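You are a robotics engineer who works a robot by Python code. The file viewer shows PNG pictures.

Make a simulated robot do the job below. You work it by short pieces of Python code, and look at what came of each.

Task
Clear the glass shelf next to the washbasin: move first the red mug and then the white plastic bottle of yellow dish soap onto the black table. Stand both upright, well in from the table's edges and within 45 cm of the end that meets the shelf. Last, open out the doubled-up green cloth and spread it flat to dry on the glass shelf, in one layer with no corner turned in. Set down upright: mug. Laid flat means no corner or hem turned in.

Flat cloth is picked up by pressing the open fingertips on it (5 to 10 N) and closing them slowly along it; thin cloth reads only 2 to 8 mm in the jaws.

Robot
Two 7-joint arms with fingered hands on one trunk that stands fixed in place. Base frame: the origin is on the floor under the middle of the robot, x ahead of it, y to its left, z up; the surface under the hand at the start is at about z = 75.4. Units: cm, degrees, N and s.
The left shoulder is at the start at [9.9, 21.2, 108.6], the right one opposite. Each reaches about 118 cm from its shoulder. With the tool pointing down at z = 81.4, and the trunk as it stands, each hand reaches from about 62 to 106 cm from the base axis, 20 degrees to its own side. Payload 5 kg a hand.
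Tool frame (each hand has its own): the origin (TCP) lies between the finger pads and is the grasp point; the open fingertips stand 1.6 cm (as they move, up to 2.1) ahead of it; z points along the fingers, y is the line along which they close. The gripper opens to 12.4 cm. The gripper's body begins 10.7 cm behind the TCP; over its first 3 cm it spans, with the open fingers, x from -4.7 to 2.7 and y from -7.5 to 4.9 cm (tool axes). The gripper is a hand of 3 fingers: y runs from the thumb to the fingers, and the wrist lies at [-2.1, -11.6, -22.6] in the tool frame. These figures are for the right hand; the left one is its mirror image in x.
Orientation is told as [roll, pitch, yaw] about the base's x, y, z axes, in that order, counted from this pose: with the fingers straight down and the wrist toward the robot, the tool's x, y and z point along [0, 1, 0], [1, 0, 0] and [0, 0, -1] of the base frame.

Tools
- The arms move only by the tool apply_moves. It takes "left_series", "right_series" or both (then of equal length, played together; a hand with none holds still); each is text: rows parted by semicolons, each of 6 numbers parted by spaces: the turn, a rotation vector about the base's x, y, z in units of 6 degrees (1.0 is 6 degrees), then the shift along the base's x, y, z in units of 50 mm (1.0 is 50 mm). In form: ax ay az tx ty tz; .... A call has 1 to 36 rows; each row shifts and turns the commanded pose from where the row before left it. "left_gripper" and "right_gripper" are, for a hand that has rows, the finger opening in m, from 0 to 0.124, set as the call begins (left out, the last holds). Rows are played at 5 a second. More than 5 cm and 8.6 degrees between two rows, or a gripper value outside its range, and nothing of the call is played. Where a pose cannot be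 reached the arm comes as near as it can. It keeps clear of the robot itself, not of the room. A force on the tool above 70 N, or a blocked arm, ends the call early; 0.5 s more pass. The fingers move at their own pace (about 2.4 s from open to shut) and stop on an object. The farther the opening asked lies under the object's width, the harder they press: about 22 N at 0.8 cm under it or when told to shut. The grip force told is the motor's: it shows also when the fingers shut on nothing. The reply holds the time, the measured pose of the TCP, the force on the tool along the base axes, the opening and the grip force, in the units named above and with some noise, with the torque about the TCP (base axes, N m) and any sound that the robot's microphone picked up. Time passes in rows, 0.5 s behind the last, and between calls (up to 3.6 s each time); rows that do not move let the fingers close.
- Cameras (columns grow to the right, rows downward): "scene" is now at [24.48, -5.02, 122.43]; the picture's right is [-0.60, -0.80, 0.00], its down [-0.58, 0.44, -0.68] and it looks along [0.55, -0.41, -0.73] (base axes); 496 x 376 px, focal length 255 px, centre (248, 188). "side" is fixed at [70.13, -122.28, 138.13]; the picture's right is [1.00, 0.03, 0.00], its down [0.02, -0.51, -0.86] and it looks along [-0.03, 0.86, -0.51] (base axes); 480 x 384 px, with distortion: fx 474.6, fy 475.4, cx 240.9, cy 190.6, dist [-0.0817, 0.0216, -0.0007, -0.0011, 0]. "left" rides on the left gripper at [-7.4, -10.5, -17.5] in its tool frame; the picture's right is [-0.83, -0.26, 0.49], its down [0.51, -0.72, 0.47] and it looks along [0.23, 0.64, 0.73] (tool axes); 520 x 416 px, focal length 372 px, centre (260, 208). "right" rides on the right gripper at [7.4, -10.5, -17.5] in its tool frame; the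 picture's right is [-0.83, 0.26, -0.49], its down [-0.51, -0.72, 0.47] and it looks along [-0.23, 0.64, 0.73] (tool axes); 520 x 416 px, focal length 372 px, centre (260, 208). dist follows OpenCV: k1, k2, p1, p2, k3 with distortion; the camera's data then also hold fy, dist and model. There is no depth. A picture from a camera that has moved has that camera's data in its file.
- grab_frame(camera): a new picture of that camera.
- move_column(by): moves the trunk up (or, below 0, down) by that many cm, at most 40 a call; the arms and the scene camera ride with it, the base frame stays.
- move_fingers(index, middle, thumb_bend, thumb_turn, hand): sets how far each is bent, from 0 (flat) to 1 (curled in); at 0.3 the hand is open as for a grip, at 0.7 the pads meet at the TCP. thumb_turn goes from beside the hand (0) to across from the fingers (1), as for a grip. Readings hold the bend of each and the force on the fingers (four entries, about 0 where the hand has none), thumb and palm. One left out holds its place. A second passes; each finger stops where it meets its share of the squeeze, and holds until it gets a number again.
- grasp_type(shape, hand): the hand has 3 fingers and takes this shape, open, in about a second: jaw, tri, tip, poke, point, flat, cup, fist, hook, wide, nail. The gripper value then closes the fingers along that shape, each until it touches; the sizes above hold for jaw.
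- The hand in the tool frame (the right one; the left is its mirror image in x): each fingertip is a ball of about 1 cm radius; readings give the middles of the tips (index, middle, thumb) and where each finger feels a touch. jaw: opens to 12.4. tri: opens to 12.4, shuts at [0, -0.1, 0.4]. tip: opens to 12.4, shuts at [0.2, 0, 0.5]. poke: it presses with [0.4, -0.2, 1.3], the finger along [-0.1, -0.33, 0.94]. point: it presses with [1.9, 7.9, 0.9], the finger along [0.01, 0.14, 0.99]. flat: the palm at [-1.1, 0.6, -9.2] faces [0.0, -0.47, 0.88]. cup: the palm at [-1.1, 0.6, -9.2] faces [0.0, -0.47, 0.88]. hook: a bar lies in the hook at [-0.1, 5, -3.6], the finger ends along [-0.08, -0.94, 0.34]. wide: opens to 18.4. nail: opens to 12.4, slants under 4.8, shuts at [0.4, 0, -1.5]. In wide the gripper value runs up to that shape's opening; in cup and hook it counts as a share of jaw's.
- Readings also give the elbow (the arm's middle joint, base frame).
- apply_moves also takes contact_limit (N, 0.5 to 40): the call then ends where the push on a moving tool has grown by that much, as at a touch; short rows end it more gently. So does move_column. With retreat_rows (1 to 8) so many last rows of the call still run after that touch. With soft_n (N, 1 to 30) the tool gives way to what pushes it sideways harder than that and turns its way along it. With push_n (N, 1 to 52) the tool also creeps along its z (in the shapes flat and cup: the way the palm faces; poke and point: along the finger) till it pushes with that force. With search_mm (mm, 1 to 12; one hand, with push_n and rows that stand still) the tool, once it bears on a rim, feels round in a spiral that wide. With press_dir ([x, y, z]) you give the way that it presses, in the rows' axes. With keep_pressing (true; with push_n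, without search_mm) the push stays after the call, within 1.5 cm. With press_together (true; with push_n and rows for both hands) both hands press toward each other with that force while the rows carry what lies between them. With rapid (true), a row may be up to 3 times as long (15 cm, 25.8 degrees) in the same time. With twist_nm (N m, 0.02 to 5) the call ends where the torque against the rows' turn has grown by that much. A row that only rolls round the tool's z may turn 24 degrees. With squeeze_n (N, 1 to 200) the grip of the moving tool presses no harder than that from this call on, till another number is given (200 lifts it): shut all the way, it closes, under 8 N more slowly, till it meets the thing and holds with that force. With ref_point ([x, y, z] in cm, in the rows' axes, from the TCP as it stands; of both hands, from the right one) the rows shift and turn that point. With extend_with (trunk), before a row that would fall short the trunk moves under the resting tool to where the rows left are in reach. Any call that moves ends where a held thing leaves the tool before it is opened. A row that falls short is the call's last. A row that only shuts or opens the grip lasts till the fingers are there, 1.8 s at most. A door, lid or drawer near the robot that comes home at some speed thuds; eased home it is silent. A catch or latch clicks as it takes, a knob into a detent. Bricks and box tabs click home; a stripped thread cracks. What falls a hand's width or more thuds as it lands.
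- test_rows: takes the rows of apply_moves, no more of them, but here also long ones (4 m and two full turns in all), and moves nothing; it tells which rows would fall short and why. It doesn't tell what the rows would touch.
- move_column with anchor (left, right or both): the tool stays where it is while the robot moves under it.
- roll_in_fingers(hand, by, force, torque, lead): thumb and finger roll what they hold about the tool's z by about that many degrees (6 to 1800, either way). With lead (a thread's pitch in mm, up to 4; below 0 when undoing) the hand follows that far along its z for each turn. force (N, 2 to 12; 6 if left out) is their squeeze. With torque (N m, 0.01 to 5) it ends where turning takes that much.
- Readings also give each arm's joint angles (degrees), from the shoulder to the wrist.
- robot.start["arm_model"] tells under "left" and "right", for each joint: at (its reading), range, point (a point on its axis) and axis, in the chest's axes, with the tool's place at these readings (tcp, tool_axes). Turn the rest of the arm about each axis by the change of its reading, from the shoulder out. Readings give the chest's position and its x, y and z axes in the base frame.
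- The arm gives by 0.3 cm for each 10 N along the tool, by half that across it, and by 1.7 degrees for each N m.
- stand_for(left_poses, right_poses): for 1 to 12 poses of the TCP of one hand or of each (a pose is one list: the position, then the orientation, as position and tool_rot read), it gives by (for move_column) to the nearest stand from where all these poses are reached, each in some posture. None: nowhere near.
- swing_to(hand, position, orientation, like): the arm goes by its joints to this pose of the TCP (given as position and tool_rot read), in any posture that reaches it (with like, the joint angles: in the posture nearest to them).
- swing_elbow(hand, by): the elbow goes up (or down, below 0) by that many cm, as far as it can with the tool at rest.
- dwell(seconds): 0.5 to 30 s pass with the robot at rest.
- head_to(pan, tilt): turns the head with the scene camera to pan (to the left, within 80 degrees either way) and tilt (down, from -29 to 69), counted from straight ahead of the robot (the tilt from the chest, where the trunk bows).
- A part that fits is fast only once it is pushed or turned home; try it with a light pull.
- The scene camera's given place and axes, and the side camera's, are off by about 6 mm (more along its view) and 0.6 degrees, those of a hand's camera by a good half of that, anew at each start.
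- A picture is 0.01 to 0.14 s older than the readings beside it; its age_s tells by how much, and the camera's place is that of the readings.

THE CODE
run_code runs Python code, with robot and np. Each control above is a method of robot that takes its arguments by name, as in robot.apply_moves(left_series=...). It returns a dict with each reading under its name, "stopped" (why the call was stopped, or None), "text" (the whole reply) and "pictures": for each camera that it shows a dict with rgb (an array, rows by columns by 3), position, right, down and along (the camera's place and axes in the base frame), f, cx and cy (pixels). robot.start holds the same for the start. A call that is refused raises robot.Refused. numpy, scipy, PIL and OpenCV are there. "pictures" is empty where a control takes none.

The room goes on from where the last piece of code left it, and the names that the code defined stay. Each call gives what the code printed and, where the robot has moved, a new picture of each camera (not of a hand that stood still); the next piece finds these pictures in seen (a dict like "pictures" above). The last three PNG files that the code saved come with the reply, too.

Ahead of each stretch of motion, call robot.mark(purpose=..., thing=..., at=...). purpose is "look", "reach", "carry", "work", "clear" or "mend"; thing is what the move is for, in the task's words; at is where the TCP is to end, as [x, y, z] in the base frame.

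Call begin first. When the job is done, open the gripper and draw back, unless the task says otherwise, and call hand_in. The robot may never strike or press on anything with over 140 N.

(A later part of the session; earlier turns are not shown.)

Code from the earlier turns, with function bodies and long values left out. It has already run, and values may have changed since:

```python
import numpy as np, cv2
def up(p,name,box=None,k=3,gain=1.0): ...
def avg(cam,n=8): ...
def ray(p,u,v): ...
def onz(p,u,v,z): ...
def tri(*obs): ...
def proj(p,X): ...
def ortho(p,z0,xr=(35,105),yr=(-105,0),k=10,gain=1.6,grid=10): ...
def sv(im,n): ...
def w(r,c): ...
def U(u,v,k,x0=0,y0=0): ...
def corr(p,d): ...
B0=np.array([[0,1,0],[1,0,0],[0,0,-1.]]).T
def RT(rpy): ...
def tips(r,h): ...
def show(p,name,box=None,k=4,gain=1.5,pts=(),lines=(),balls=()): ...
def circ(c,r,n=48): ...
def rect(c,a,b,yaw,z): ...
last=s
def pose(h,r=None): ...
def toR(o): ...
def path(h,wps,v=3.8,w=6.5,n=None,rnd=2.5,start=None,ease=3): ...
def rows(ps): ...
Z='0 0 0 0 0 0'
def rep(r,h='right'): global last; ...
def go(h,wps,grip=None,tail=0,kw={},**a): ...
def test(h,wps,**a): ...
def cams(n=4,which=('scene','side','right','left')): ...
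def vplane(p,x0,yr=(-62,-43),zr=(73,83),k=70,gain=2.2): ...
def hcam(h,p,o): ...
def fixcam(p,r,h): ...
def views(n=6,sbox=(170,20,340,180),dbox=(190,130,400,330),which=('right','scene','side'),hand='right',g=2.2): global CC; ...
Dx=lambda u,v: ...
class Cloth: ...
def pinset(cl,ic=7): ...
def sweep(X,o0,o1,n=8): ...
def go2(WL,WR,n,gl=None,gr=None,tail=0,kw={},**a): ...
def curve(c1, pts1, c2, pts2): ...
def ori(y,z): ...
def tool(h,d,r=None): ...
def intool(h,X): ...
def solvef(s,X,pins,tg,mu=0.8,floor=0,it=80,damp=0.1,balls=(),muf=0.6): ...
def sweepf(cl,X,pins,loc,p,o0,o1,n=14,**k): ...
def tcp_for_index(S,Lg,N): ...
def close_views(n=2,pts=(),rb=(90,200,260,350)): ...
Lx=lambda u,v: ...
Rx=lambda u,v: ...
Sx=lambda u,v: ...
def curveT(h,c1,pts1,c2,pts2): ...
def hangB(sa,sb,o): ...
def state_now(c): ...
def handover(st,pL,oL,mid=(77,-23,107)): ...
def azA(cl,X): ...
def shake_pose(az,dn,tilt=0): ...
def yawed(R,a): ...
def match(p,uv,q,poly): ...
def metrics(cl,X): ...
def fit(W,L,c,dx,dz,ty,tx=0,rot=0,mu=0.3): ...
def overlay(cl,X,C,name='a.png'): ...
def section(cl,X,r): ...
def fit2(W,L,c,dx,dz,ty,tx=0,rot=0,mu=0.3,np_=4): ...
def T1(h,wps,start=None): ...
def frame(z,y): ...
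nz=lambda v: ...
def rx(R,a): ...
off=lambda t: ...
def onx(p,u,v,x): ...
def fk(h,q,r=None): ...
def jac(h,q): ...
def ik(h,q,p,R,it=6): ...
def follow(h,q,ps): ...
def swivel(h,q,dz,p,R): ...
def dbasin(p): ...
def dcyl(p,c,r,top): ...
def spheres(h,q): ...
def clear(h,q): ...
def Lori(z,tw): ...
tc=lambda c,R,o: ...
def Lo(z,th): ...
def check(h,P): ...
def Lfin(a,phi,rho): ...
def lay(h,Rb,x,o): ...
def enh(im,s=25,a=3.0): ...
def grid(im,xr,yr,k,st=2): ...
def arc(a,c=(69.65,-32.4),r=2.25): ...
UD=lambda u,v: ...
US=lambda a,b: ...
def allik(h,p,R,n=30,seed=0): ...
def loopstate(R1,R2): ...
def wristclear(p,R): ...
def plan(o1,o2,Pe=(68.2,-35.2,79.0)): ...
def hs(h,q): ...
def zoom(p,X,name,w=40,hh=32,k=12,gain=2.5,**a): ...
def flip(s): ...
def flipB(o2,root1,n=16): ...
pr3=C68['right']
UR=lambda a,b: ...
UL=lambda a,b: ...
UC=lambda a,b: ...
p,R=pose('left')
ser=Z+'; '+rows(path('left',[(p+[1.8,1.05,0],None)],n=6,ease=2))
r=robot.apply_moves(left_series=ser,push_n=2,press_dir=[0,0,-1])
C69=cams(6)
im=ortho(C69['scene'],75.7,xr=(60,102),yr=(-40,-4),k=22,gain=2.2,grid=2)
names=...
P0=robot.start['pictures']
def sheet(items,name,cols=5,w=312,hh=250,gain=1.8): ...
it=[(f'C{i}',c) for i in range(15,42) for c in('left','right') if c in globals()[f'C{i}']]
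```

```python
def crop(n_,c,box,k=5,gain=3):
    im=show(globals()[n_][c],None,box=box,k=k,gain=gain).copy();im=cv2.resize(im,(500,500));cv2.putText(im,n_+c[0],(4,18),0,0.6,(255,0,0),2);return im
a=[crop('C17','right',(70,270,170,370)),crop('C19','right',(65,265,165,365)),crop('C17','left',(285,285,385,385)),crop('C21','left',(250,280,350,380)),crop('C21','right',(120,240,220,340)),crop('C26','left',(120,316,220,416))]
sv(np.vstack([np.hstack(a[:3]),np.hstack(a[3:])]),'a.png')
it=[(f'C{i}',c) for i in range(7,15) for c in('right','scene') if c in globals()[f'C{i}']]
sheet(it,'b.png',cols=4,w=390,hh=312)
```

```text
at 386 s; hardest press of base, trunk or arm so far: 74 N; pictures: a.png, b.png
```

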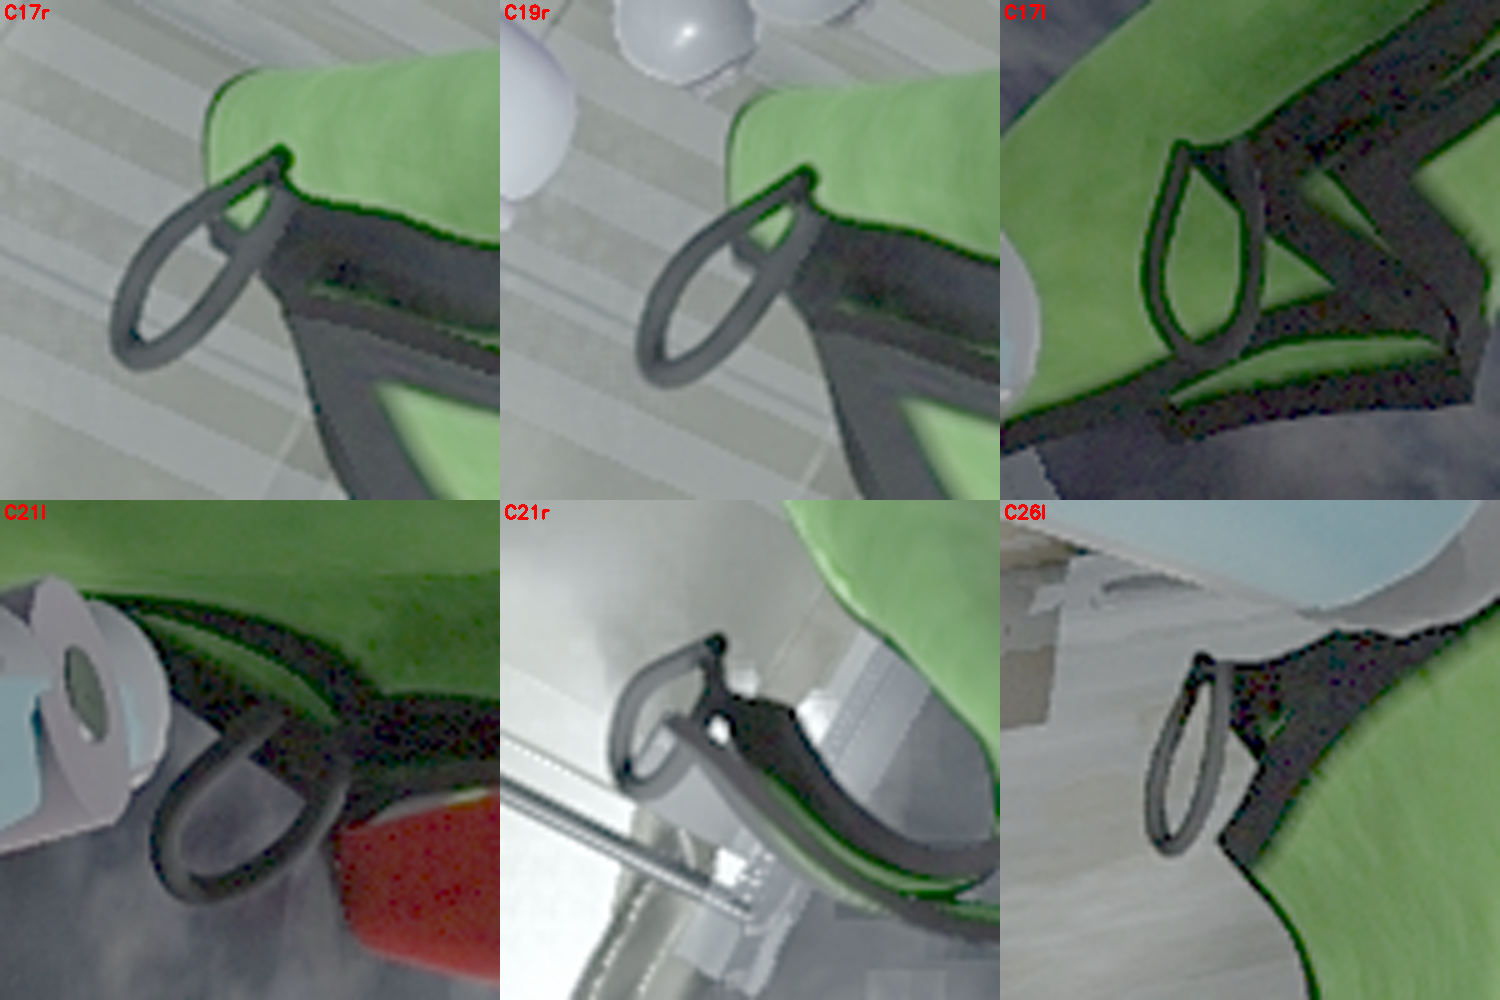

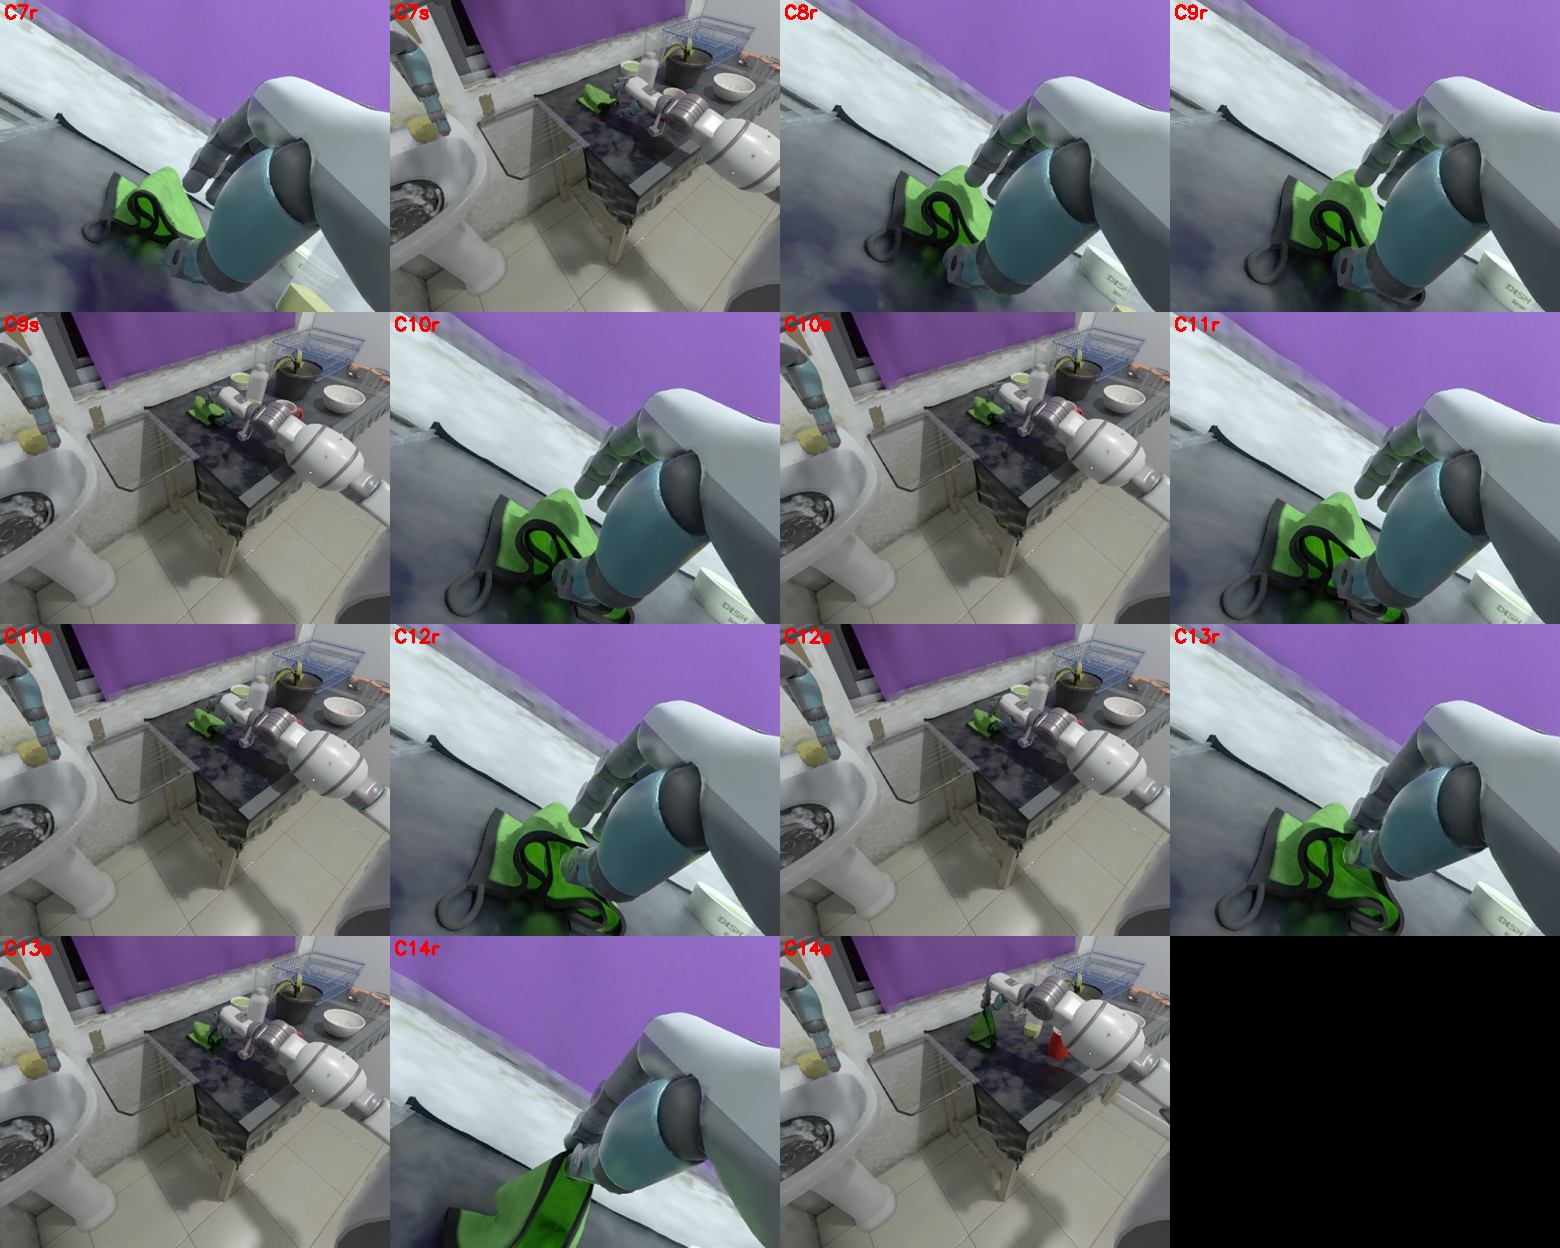

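```python
a=[crop('C7','right',(100,255,180,335),k=7,gain=3.5),crop('C9','right',(90,290,200,400),gain=3.5),crop('C12','right',(50,306,160,416),gain=3.5)]
b=[cv2.resize(x,(750,750)) for x in a[1:]]
sv(np.hstack(b),'a.png');sv(a[0],'b.png')
for n_ in('C7','C9','C12'): print(globals()[n_]['right']['position'])
```

```text
[ 48.86498885 -45.62614107  86.59845989]
[ 56.18471749 -45.13592794  84.6883833 ]
[ 56.46444002 -45.84576565  85.878251  ]
at 386 s; hardest press of base, trunk or arm so far: 74 N; pictures: a.png, b.png
```

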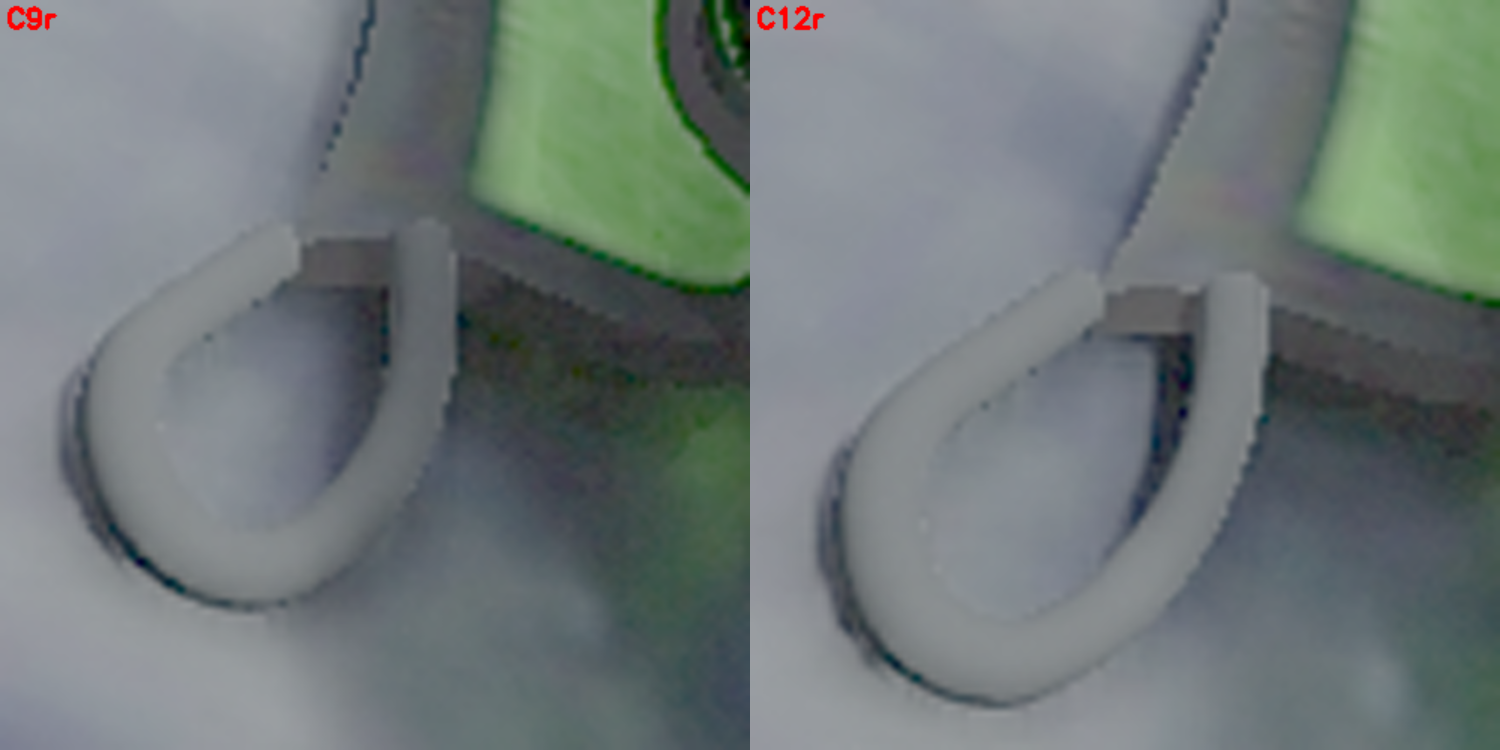

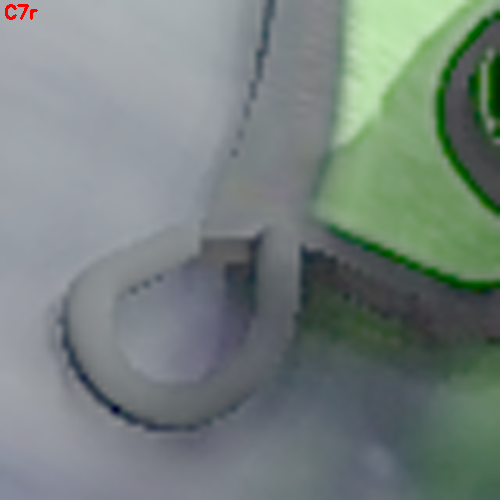

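```python
pr4=C69['right'];UR=lambda a,b:U(a,b,11,194,265)
tipA=onz(pr4,*UR(205,250),76.88);print('tip',tipA,'root_o',onz(pr4,*UR(165,400),76.4),'n1',onz(pr4,*UR(220,505),75.55),'n2',onz(pr4,*UR(425,195),75.55),'far',onz(pr4,*UR(630,300),75.9))
print('before: tip',onz(pr3,*U(240,245,14,213,274),76.88))
for q in[(0,555),(470,0)]: print(onz(pr4,*UR(*q),75.55))
print(last['right_fingertips'],tips(last,'right').round(2),last['left_force'])
Rs=toR((42,8,-15));Rt=Rs.as_matrix()@B0;mR=np.array([-1.58,2.65,0.5])
ftn=np.array([[0.9,2.65,0.5],mR,[-0.05,-2.7,0.32]]);print(((ftn-mR)@Rt.T).round(2))
```

```text
tip [ 69.91171661 -31.25097651  76.88      ] root_o [ 69.01533478 -30.77451125  76.4       ] n1 [ 68.65139501 -30.80262508  75.55      ] n2 [ 71.16035855 -32.22788533  75.55      ] far [ 69.18128097 -34.41849129  75.9       ]
before: tip [ 68.91790097 -33.08482741  76.88      ]
[ 68.75211829 -28.79918515  75.55      ]
[ 73.17152421 -32.3773089   75.55      ]
[[0.9, 2.67, 0.53], [-1.59, 2.68, 0.51], [0.02, -2.87, 0.33]] [[ 66.82 -38.4   82.2 ]
 [ 66.6  -39.65  80.06]
 [ 61.35 -37.56  81.26]] [-0.3, -1.3, 0.3]
[[ 0.7   1.72  1.64]
 [ 0.    0.    0.  ]
 [-4.7   2.31  1.89]]
at 386 s; hardest press of base, trunk or arm so far: 74 N; pictures: none, as the robot has not moved
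```

```python
st=np.array([71.25,-29.8,77.0]);en=np.array([68.8,-32.25,76.92])
W=[(tc(st+[-1.2,-2.5,3.2],Rs,mR),Rs),(tc(st+[0,0,2.0],Rs,mR),Rs),(tc(st,Rs,mR),Rs)]
PW=path('right',W,v=2.2,w=5,rnd=0.8);check('right',PW+[(tc(en,Rs,mR),Rs)]);t_=T1('right',W+[(tc(en,Rs,mR),Rs)]);print(t_,len(PW))
print([(p+R.as_matrix()@B0@mR).round(1).tolist() for p,R in PW])
assert t_=='ok'
robot.mark(purpose='reach',thing='green cloth',at=PW[-1][0].round(1).tolist())
r=robot.apply_moves(right_series=rows(PW));rep(r,'right');print(tips(last,'right').round(2))
C70=cams(4,('right','scene','side'))
zoom(C70['right'],(69.8,-31.3,76.5),'a.png',w=55,hh=45,k=9,gain=3,balls=tips(last,'right'),pts=[tipA])
zoom(C70['scene'],(69.8,-31.3,76.5),'b.png',w=25,hh=20,k=18,gain=3,balls=tips(last,'right'),pts=[tipA])
```

```text
right [77.1 27.7 28.5 15.6  5.1 25.1  6.6] [[9.0, -69.0, 108.0], [13.0, -69.0, 108.0], [19.0, -67.0, 97.0], [16.0, -68.0, 101.0]] [  55.   74. -105.  118. -114.    6.  151.] [116.  95. -34. 122.  -7.  44. 254.]
ok 11
[[66.6, -39.6, 80.1], [66.7, -39.4, 80.1], [67.1, -38.6, 80.1], [67.7, -37.2, 80.1], [68.5, -35.6, 80.1], [69.3, -34.0, 80.2], [70.0, -32.3, 80.1], [70.8, -30.7, 79.4], [71.2, -29.9, 78.3], [71.2, -29.8, 77.3], [71.2, -29.8, 77.0]]
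t 392.6 stopped None {'position': [69.07, -28.41, 78.8], 'tool_rot': [42.1, 8.0, -14.9], 'force': [0.5, -1.2, 0.3], 'torque': [0.05, -0.03, 0.01], 'grip_width': 3.39, 'finger_force': 0.0, 'finger forces': [0.1, 0.1, 0.0, 0.0, 0.0, 0.0], 'joint angles': [-12.1, 110.3, 22.7, 120.3, 52.6, -15.1, 106.0], 'elbow': [25.54, -65.49, 117.76]}
[[ 71.92 -28.11  78.64]
 [ 71.22 -29.85  77.  ]
 [ 66.35 -27.44  78.97]]
a.png (262, 241, 372, 331) 9
b.png (201, 144, 251, 184) 18
at 393 s; hardest press of base, trunk or arm so far: 74 N; pictures: scene, right, left, side, a.png, b.png
```

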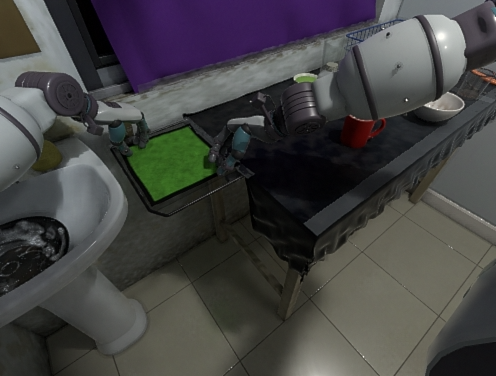

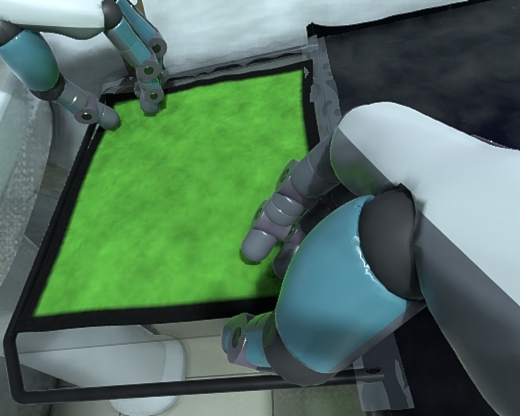

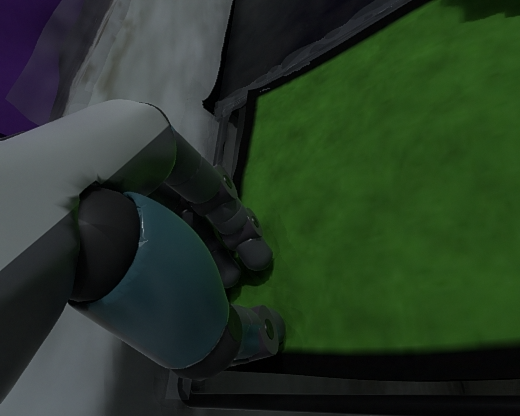

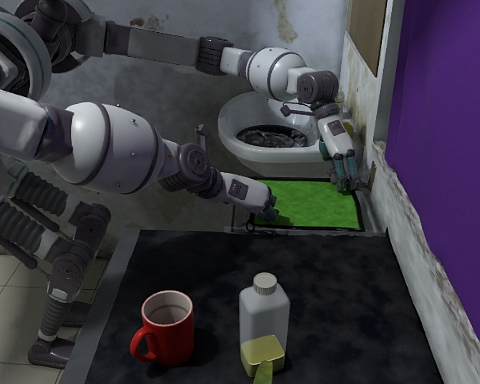

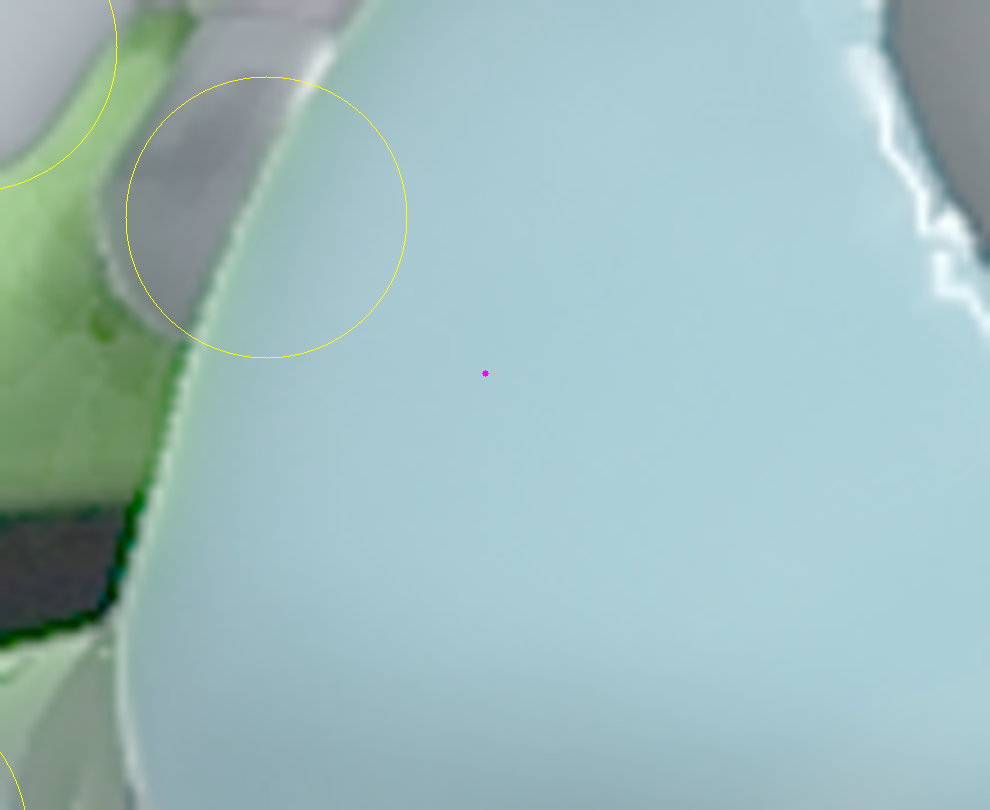

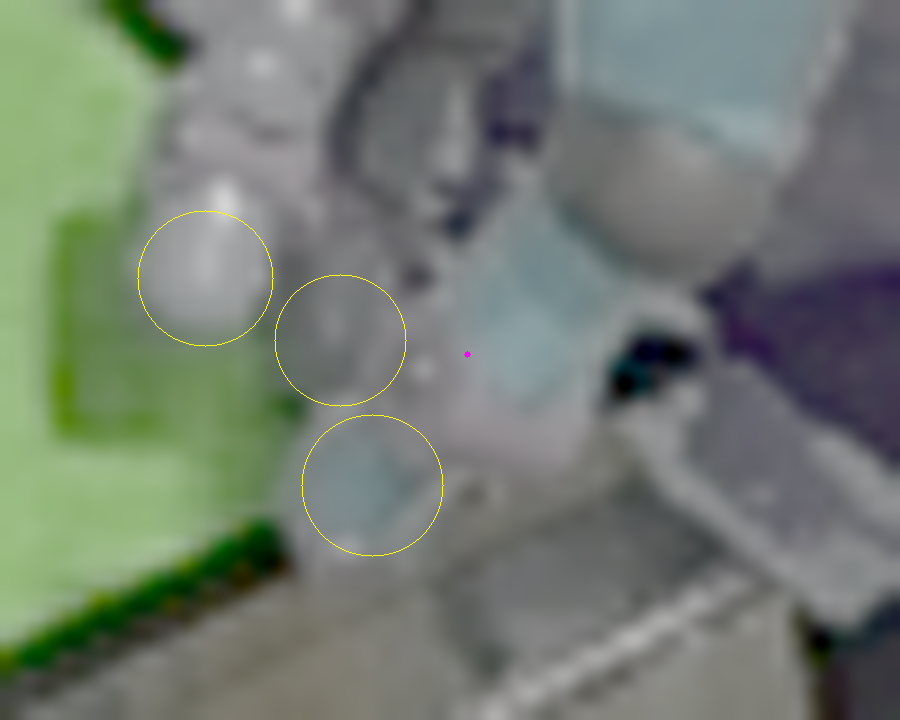

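```python
C70['side']=cams(6,('side',))['side'];zoom(C70['side'],(69.5,-32,76),'a.png',w=24,hh=18,k=20,gain=3,balls=tips(last,'right'),pts=[tipA])
p,R=pose('right');d=np.array([68.85,-32.2,76.9])-tips(last,'right')[1]
PW=path('right',[(p+d,None)],n=7,ease=2)
robot.mark(purpose='work',thing='green cloth',at=(p+d).round(1).tolist())
r=robot.apply_moves(right_series=rows(PW)+'; '+Z+'; '+Z,contact_limit=4);rep(r,'right');print(tips(last,'right').round(2))
C71=cams(4,('right','scene','side'))
zoom(C71['side'],(69.5,-32,76),'b.png',w=24,hh=18,k=20,gain=3,balls=tips(last,'right'),pts=[tipA])
zoom(C71['right'],(69.8,-31.3,76.5),'c.png',w=55,hh=45,k=9,gain=3,balls=tips(last,'right'),pts=[tipA])
```

```text
a.png (228, 205, 276, 241) 20
t 394.7 stopped None {'position': [66.77, -30.69, 78.58], 'tool_rot': [42.2, 7.9, -14.9], 'force': [0.7, -0.4, 0.2], 'torque': [-0.02, -0.01, -0.02], 'grip_width': 3.4, 'finger_force': 0.1, 'finger forces': [0.0, 0.0, 0.1, 0.0, 0.1, 0.0], 'joint angles': [-3.2, 107.5, 13.1, 122.0, 56.5, -13.9, 99.8], 'elbow': [22.47, -66.58, 117.95]}
[[ 69.62 -30.39  78.42]
 [ 68.93 -32.13  76.78]
 [ 64.05 -29.72  78.75]]
b.png (228, 205, 276, 241) 20
c.png (224, 210, 334, 300) 9
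at 395 s; hardest press of base, trunk or arm so far: 74 N; pictures: scene, right, side, a.png, b.png, c.png
```

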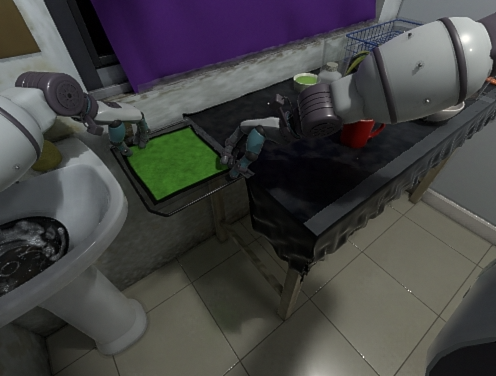

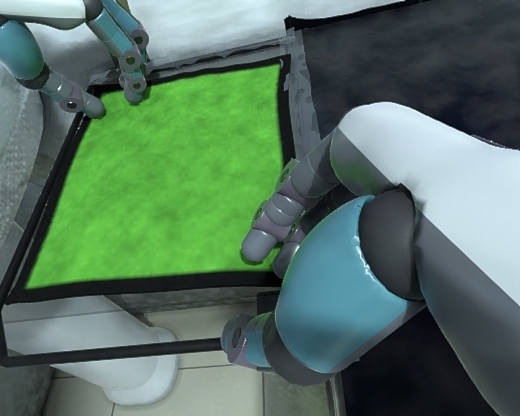

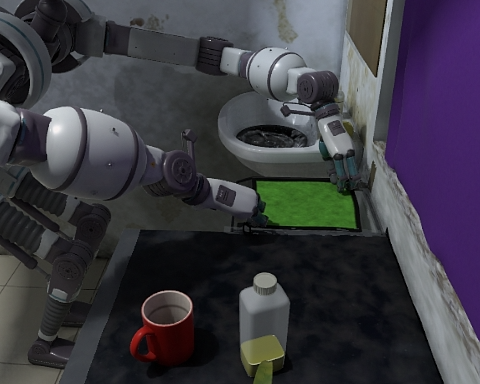

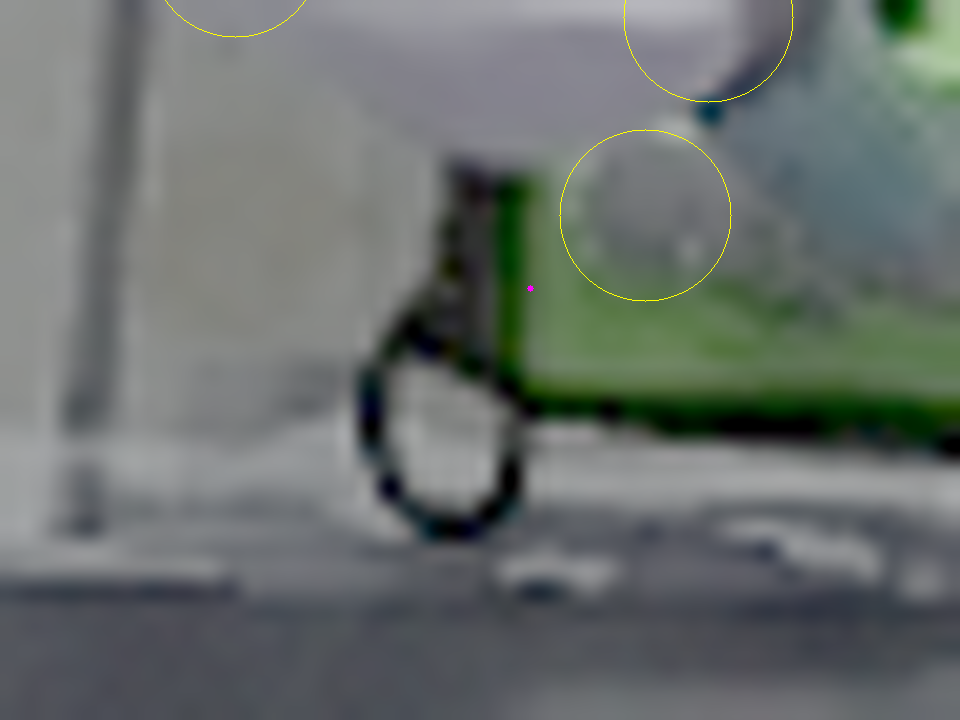

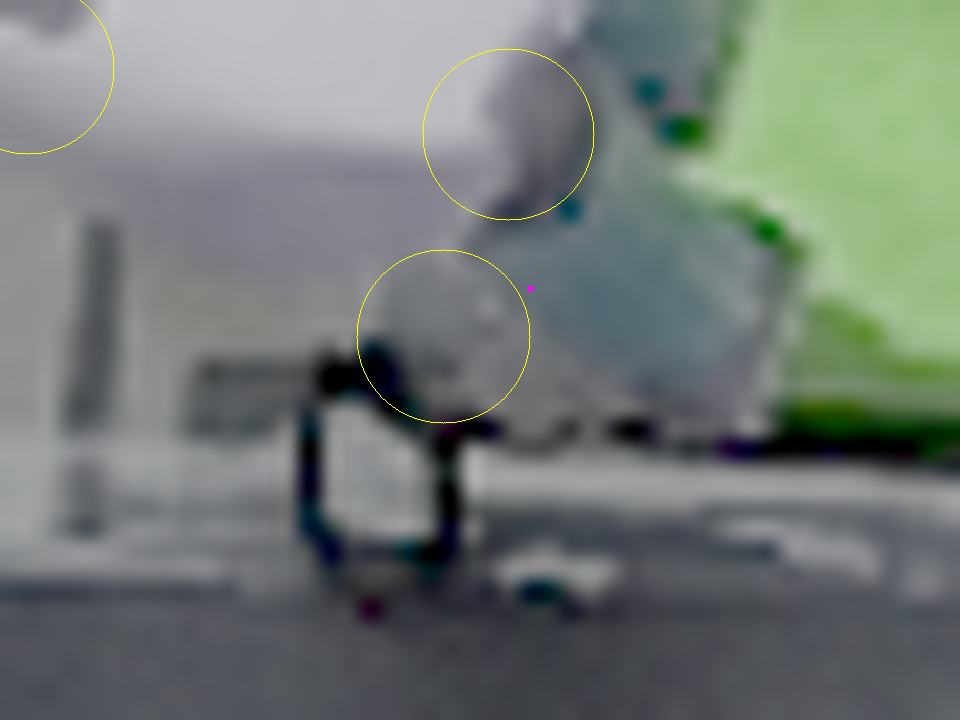

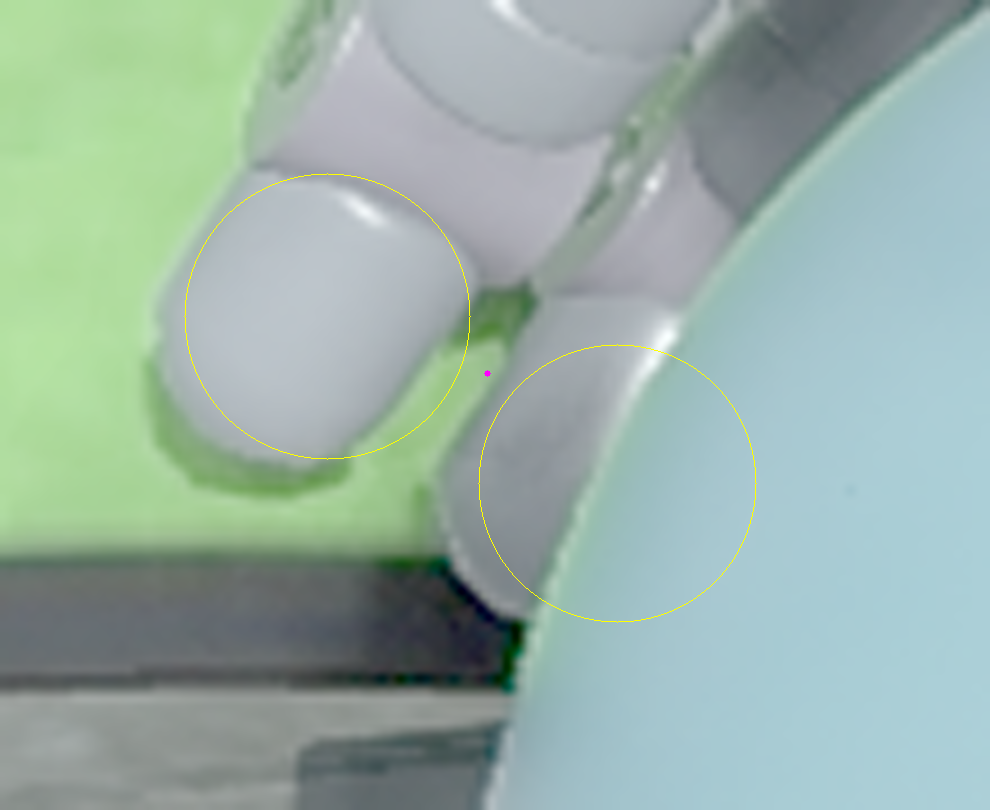

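```python
p5=C71['right']
for q in[(0,688),(300,680),(500,688)]: print(onz(p5,*U(*q,9,224,210),75.55).round(2))
sv(ortho(p5,75.7,xr=(60,102),yr=(-40,-4),k=22,gain=1.5,grid=2),'a.png')
sv(ortho(C70['right'],75.7,xr=(60,102),yr=(-40,-4),k=22,gain=1.5,grid=2),'b.png')
```

```text
[ 68.51 -27.16  75.55]
[ 68.29 -29.51  75.55]
[ 68.04 -31.01  75.55]
at 395 s; hardest press of base, trunk or arm so far: 74 N; pictures: a.png, b.png
```

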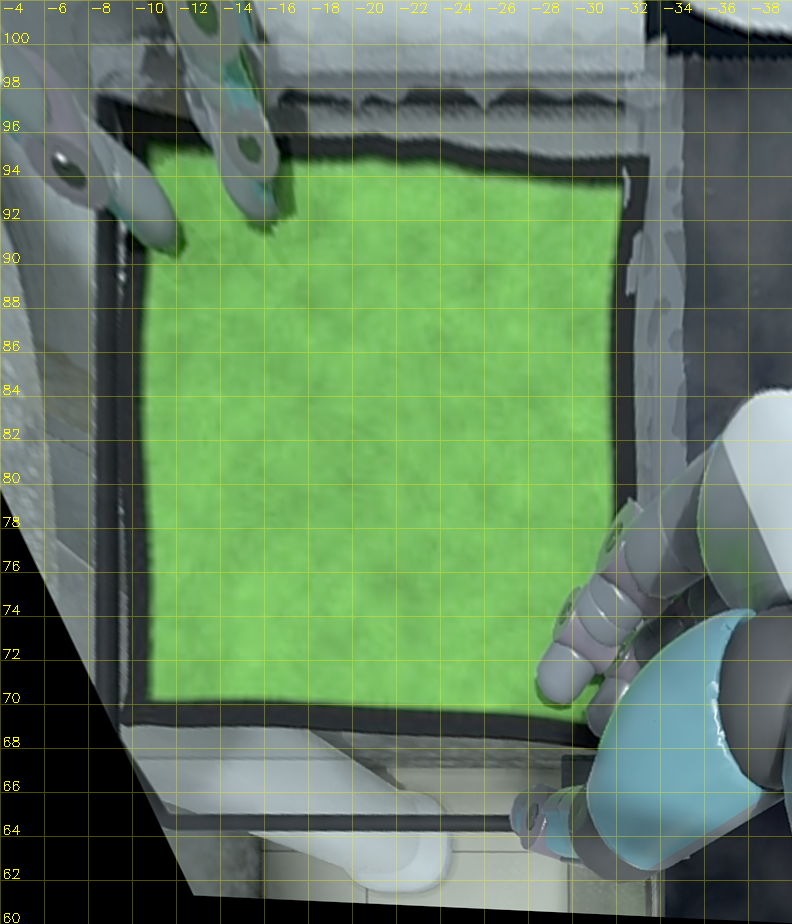

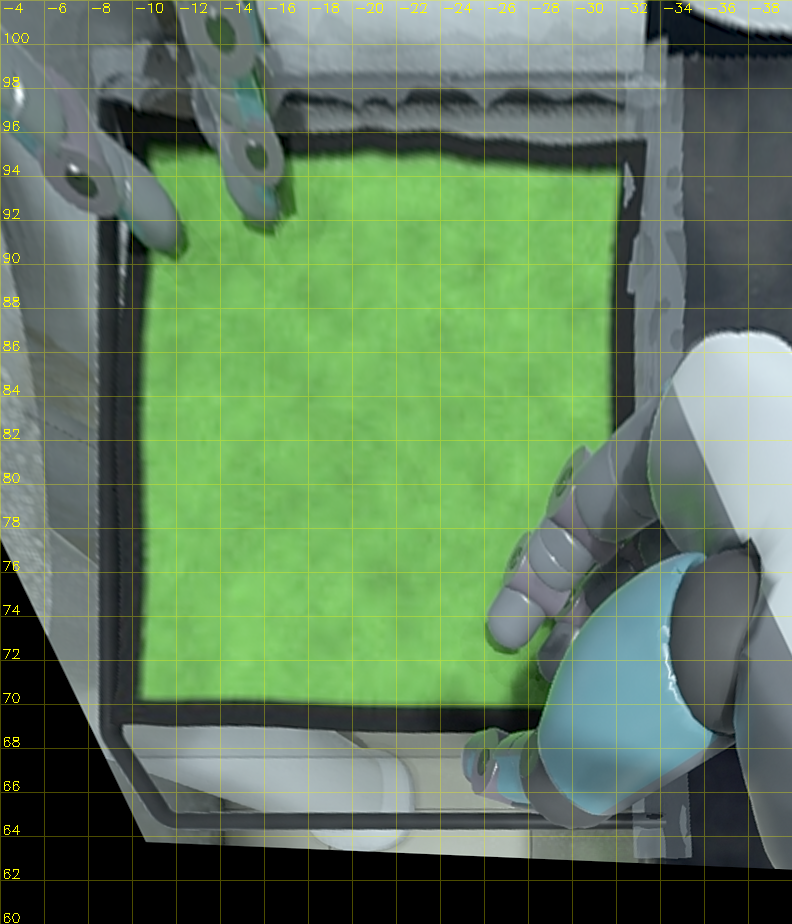

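```python
r=robot.apply_moves(right_series='; '.join([Z]*8),push_n=3,press_dir=[0,0,-1]);rep(r,'right');print(tips(last,'right').round(2))
Cq=cams(2,('side',));zoom(Cq['side'],(69.5,-32,76),'b.png',w=24,hh=18,k=20,gain=3,balls=tips(last,'right'))
p,R=pose('right');W=[(p+[0,0,1.8],None),(p+[-1.6,-4.2,4.2],None)]
PW=path('right',W,v=1.6,rnd=0.7,ease=2);check('right',PW)
robot.mark(purpose='clear',thing='green cloth',at=PW[-1][0].round(1).tolist())
r=robot.apply_moves(right_series=rows(PW));rep(r,'right')
C72=cams(6,('right','scene','side'))
zoom(C72['right'],(68.8,-32.5,76),'a.png',w=55,hh=45,k=9,gain=3)
zoom(C72['scene'],(69,-32.5,76),'c.png',w=25,hh=20,k=18,gain=3)
```

```text
t 396.5 stopped None {'position': [66.68, -30.67, 78.34], 'tool_rot': [42.0, 7.7, -14.9], 'force': [0.7, 1.8, 4.3], 'torque': [-0.01, -0.09, -0.01], 'grip_width': 3.49, 'finger_force': 0.0, 'finger forces': [0.0, 0.0, 0.1, 0.0, 0.0, 0.0], 'joint angles': [-4.3, 107.2, 14.0, 121.9, 55.7, -14.0, 100.1], 'elbow': [22.32, -66.54, 117.68]}
[[ 69.53 -30.37  78.19]
 [ 68.84 -32.12  76.55]
 [ 63.96 -29.7   78.49]]
b.png (228, 205, 276, 241) 20
right [78.7 30.3 31.  19.4 13.9 29.4  6.6] [[22.0, -67.0, 117.0], [22.0, -67.0, 119.0], [21.0, -65.0, 124.0], [21.0, -64.0, 127.0]] [ -4. 107.  -9. 122.  55. -14.  92.] [ 15. 117.  14. 123.  70.  -2. 100.]
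t 398.2 stopped None {'position': [65.19, -34.95, 82.54], 'tool_rot': [42.2, 7.9, -14.9], 'force': [0.5, 0.5, 0.8], 'torque': [-0.01, 0.03, 0.02], 'grip_width': 3.47, 'finger_force': 0.0, 'finger forces': [0.1, 0.1, 0.1, 0.0, 0.0, 0.0], 'joint angles': [14.7, 118.2, -9.4, 122.0, 69.3, -1.2, 93.0], 'elbow': [21.22, -63.98, 127.65]}
a.png (193, 236, 303, 326) 9
c.png (207, 145, 257, 185) 18
at 399 s; hardest press of base, trunk or arm so far: 74 N; pictures: scene, right, side, b.png, a.png, c.png
```

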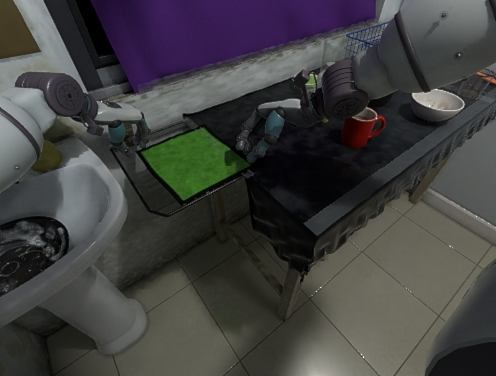

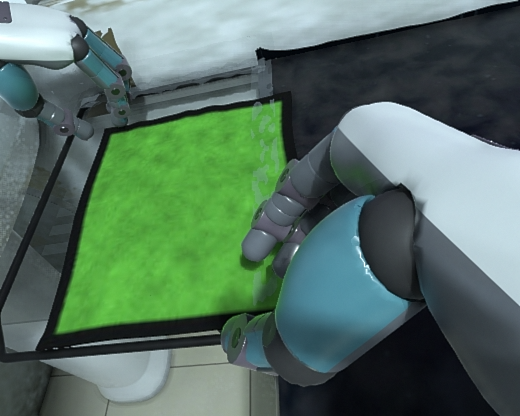

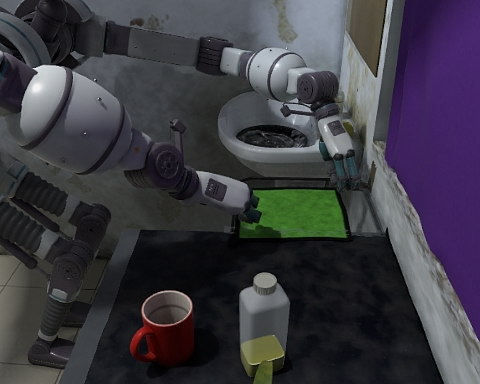

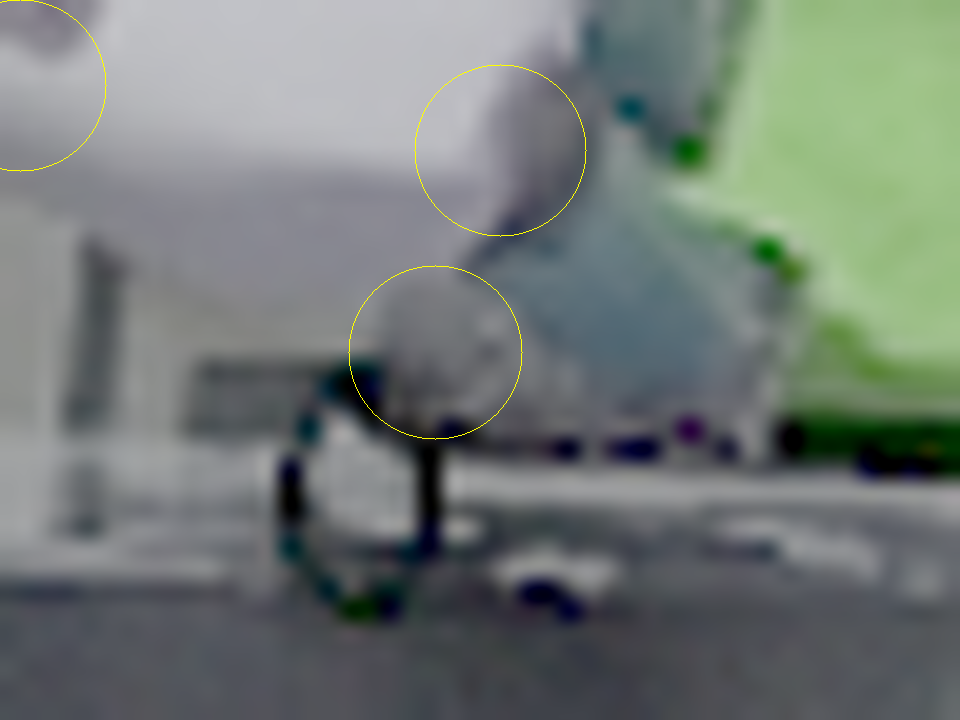

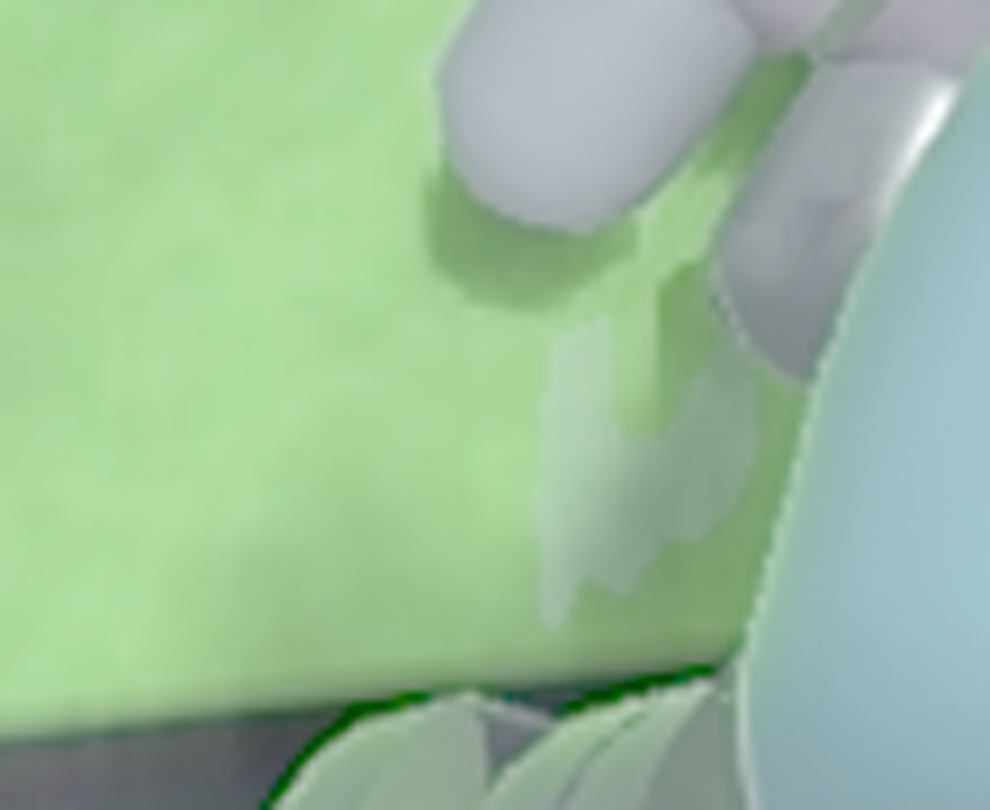

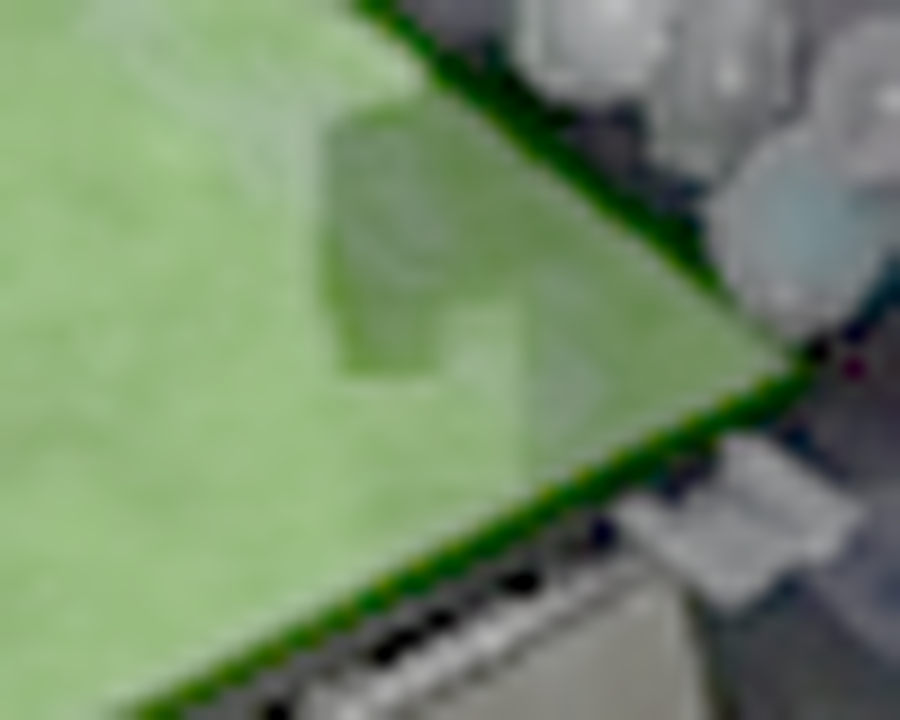

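```python
print(tips(last,'right').round(2),last['left_position'],last['left_force'])
C72=cams(6)
zoom(C72['side'],(65,-36,77),'a.png',w=32,hh=24,k=15,gain=3,balls=tips(last,'right'))
zoom(C72['scene'],(65,-36,77),'b.png',w=30,hh=24,k=15,gain=3,balls=tips(last,'right'))
sv(ortho(C72['scene'],75.7,xr=(56,102),yr=(-46,-4),k=20,gain=2.2,grid=2),'c.png')
```

```text
[[ 68.04 -34.65  82.38]
 [ 67.31 -36.33  80.83]
 [ 62.47 -33.98  82.71]] [91.67, -14.16, 77.16] [0.7, -0.1, 0.1]
a.png (199, 205, 263, 253) 15
b.png (221, 141, 281, 189) 15
at 399 s; hardest press of base, trunk or arm so far: 74 N; pictures: a.png, b.png, c.png
```

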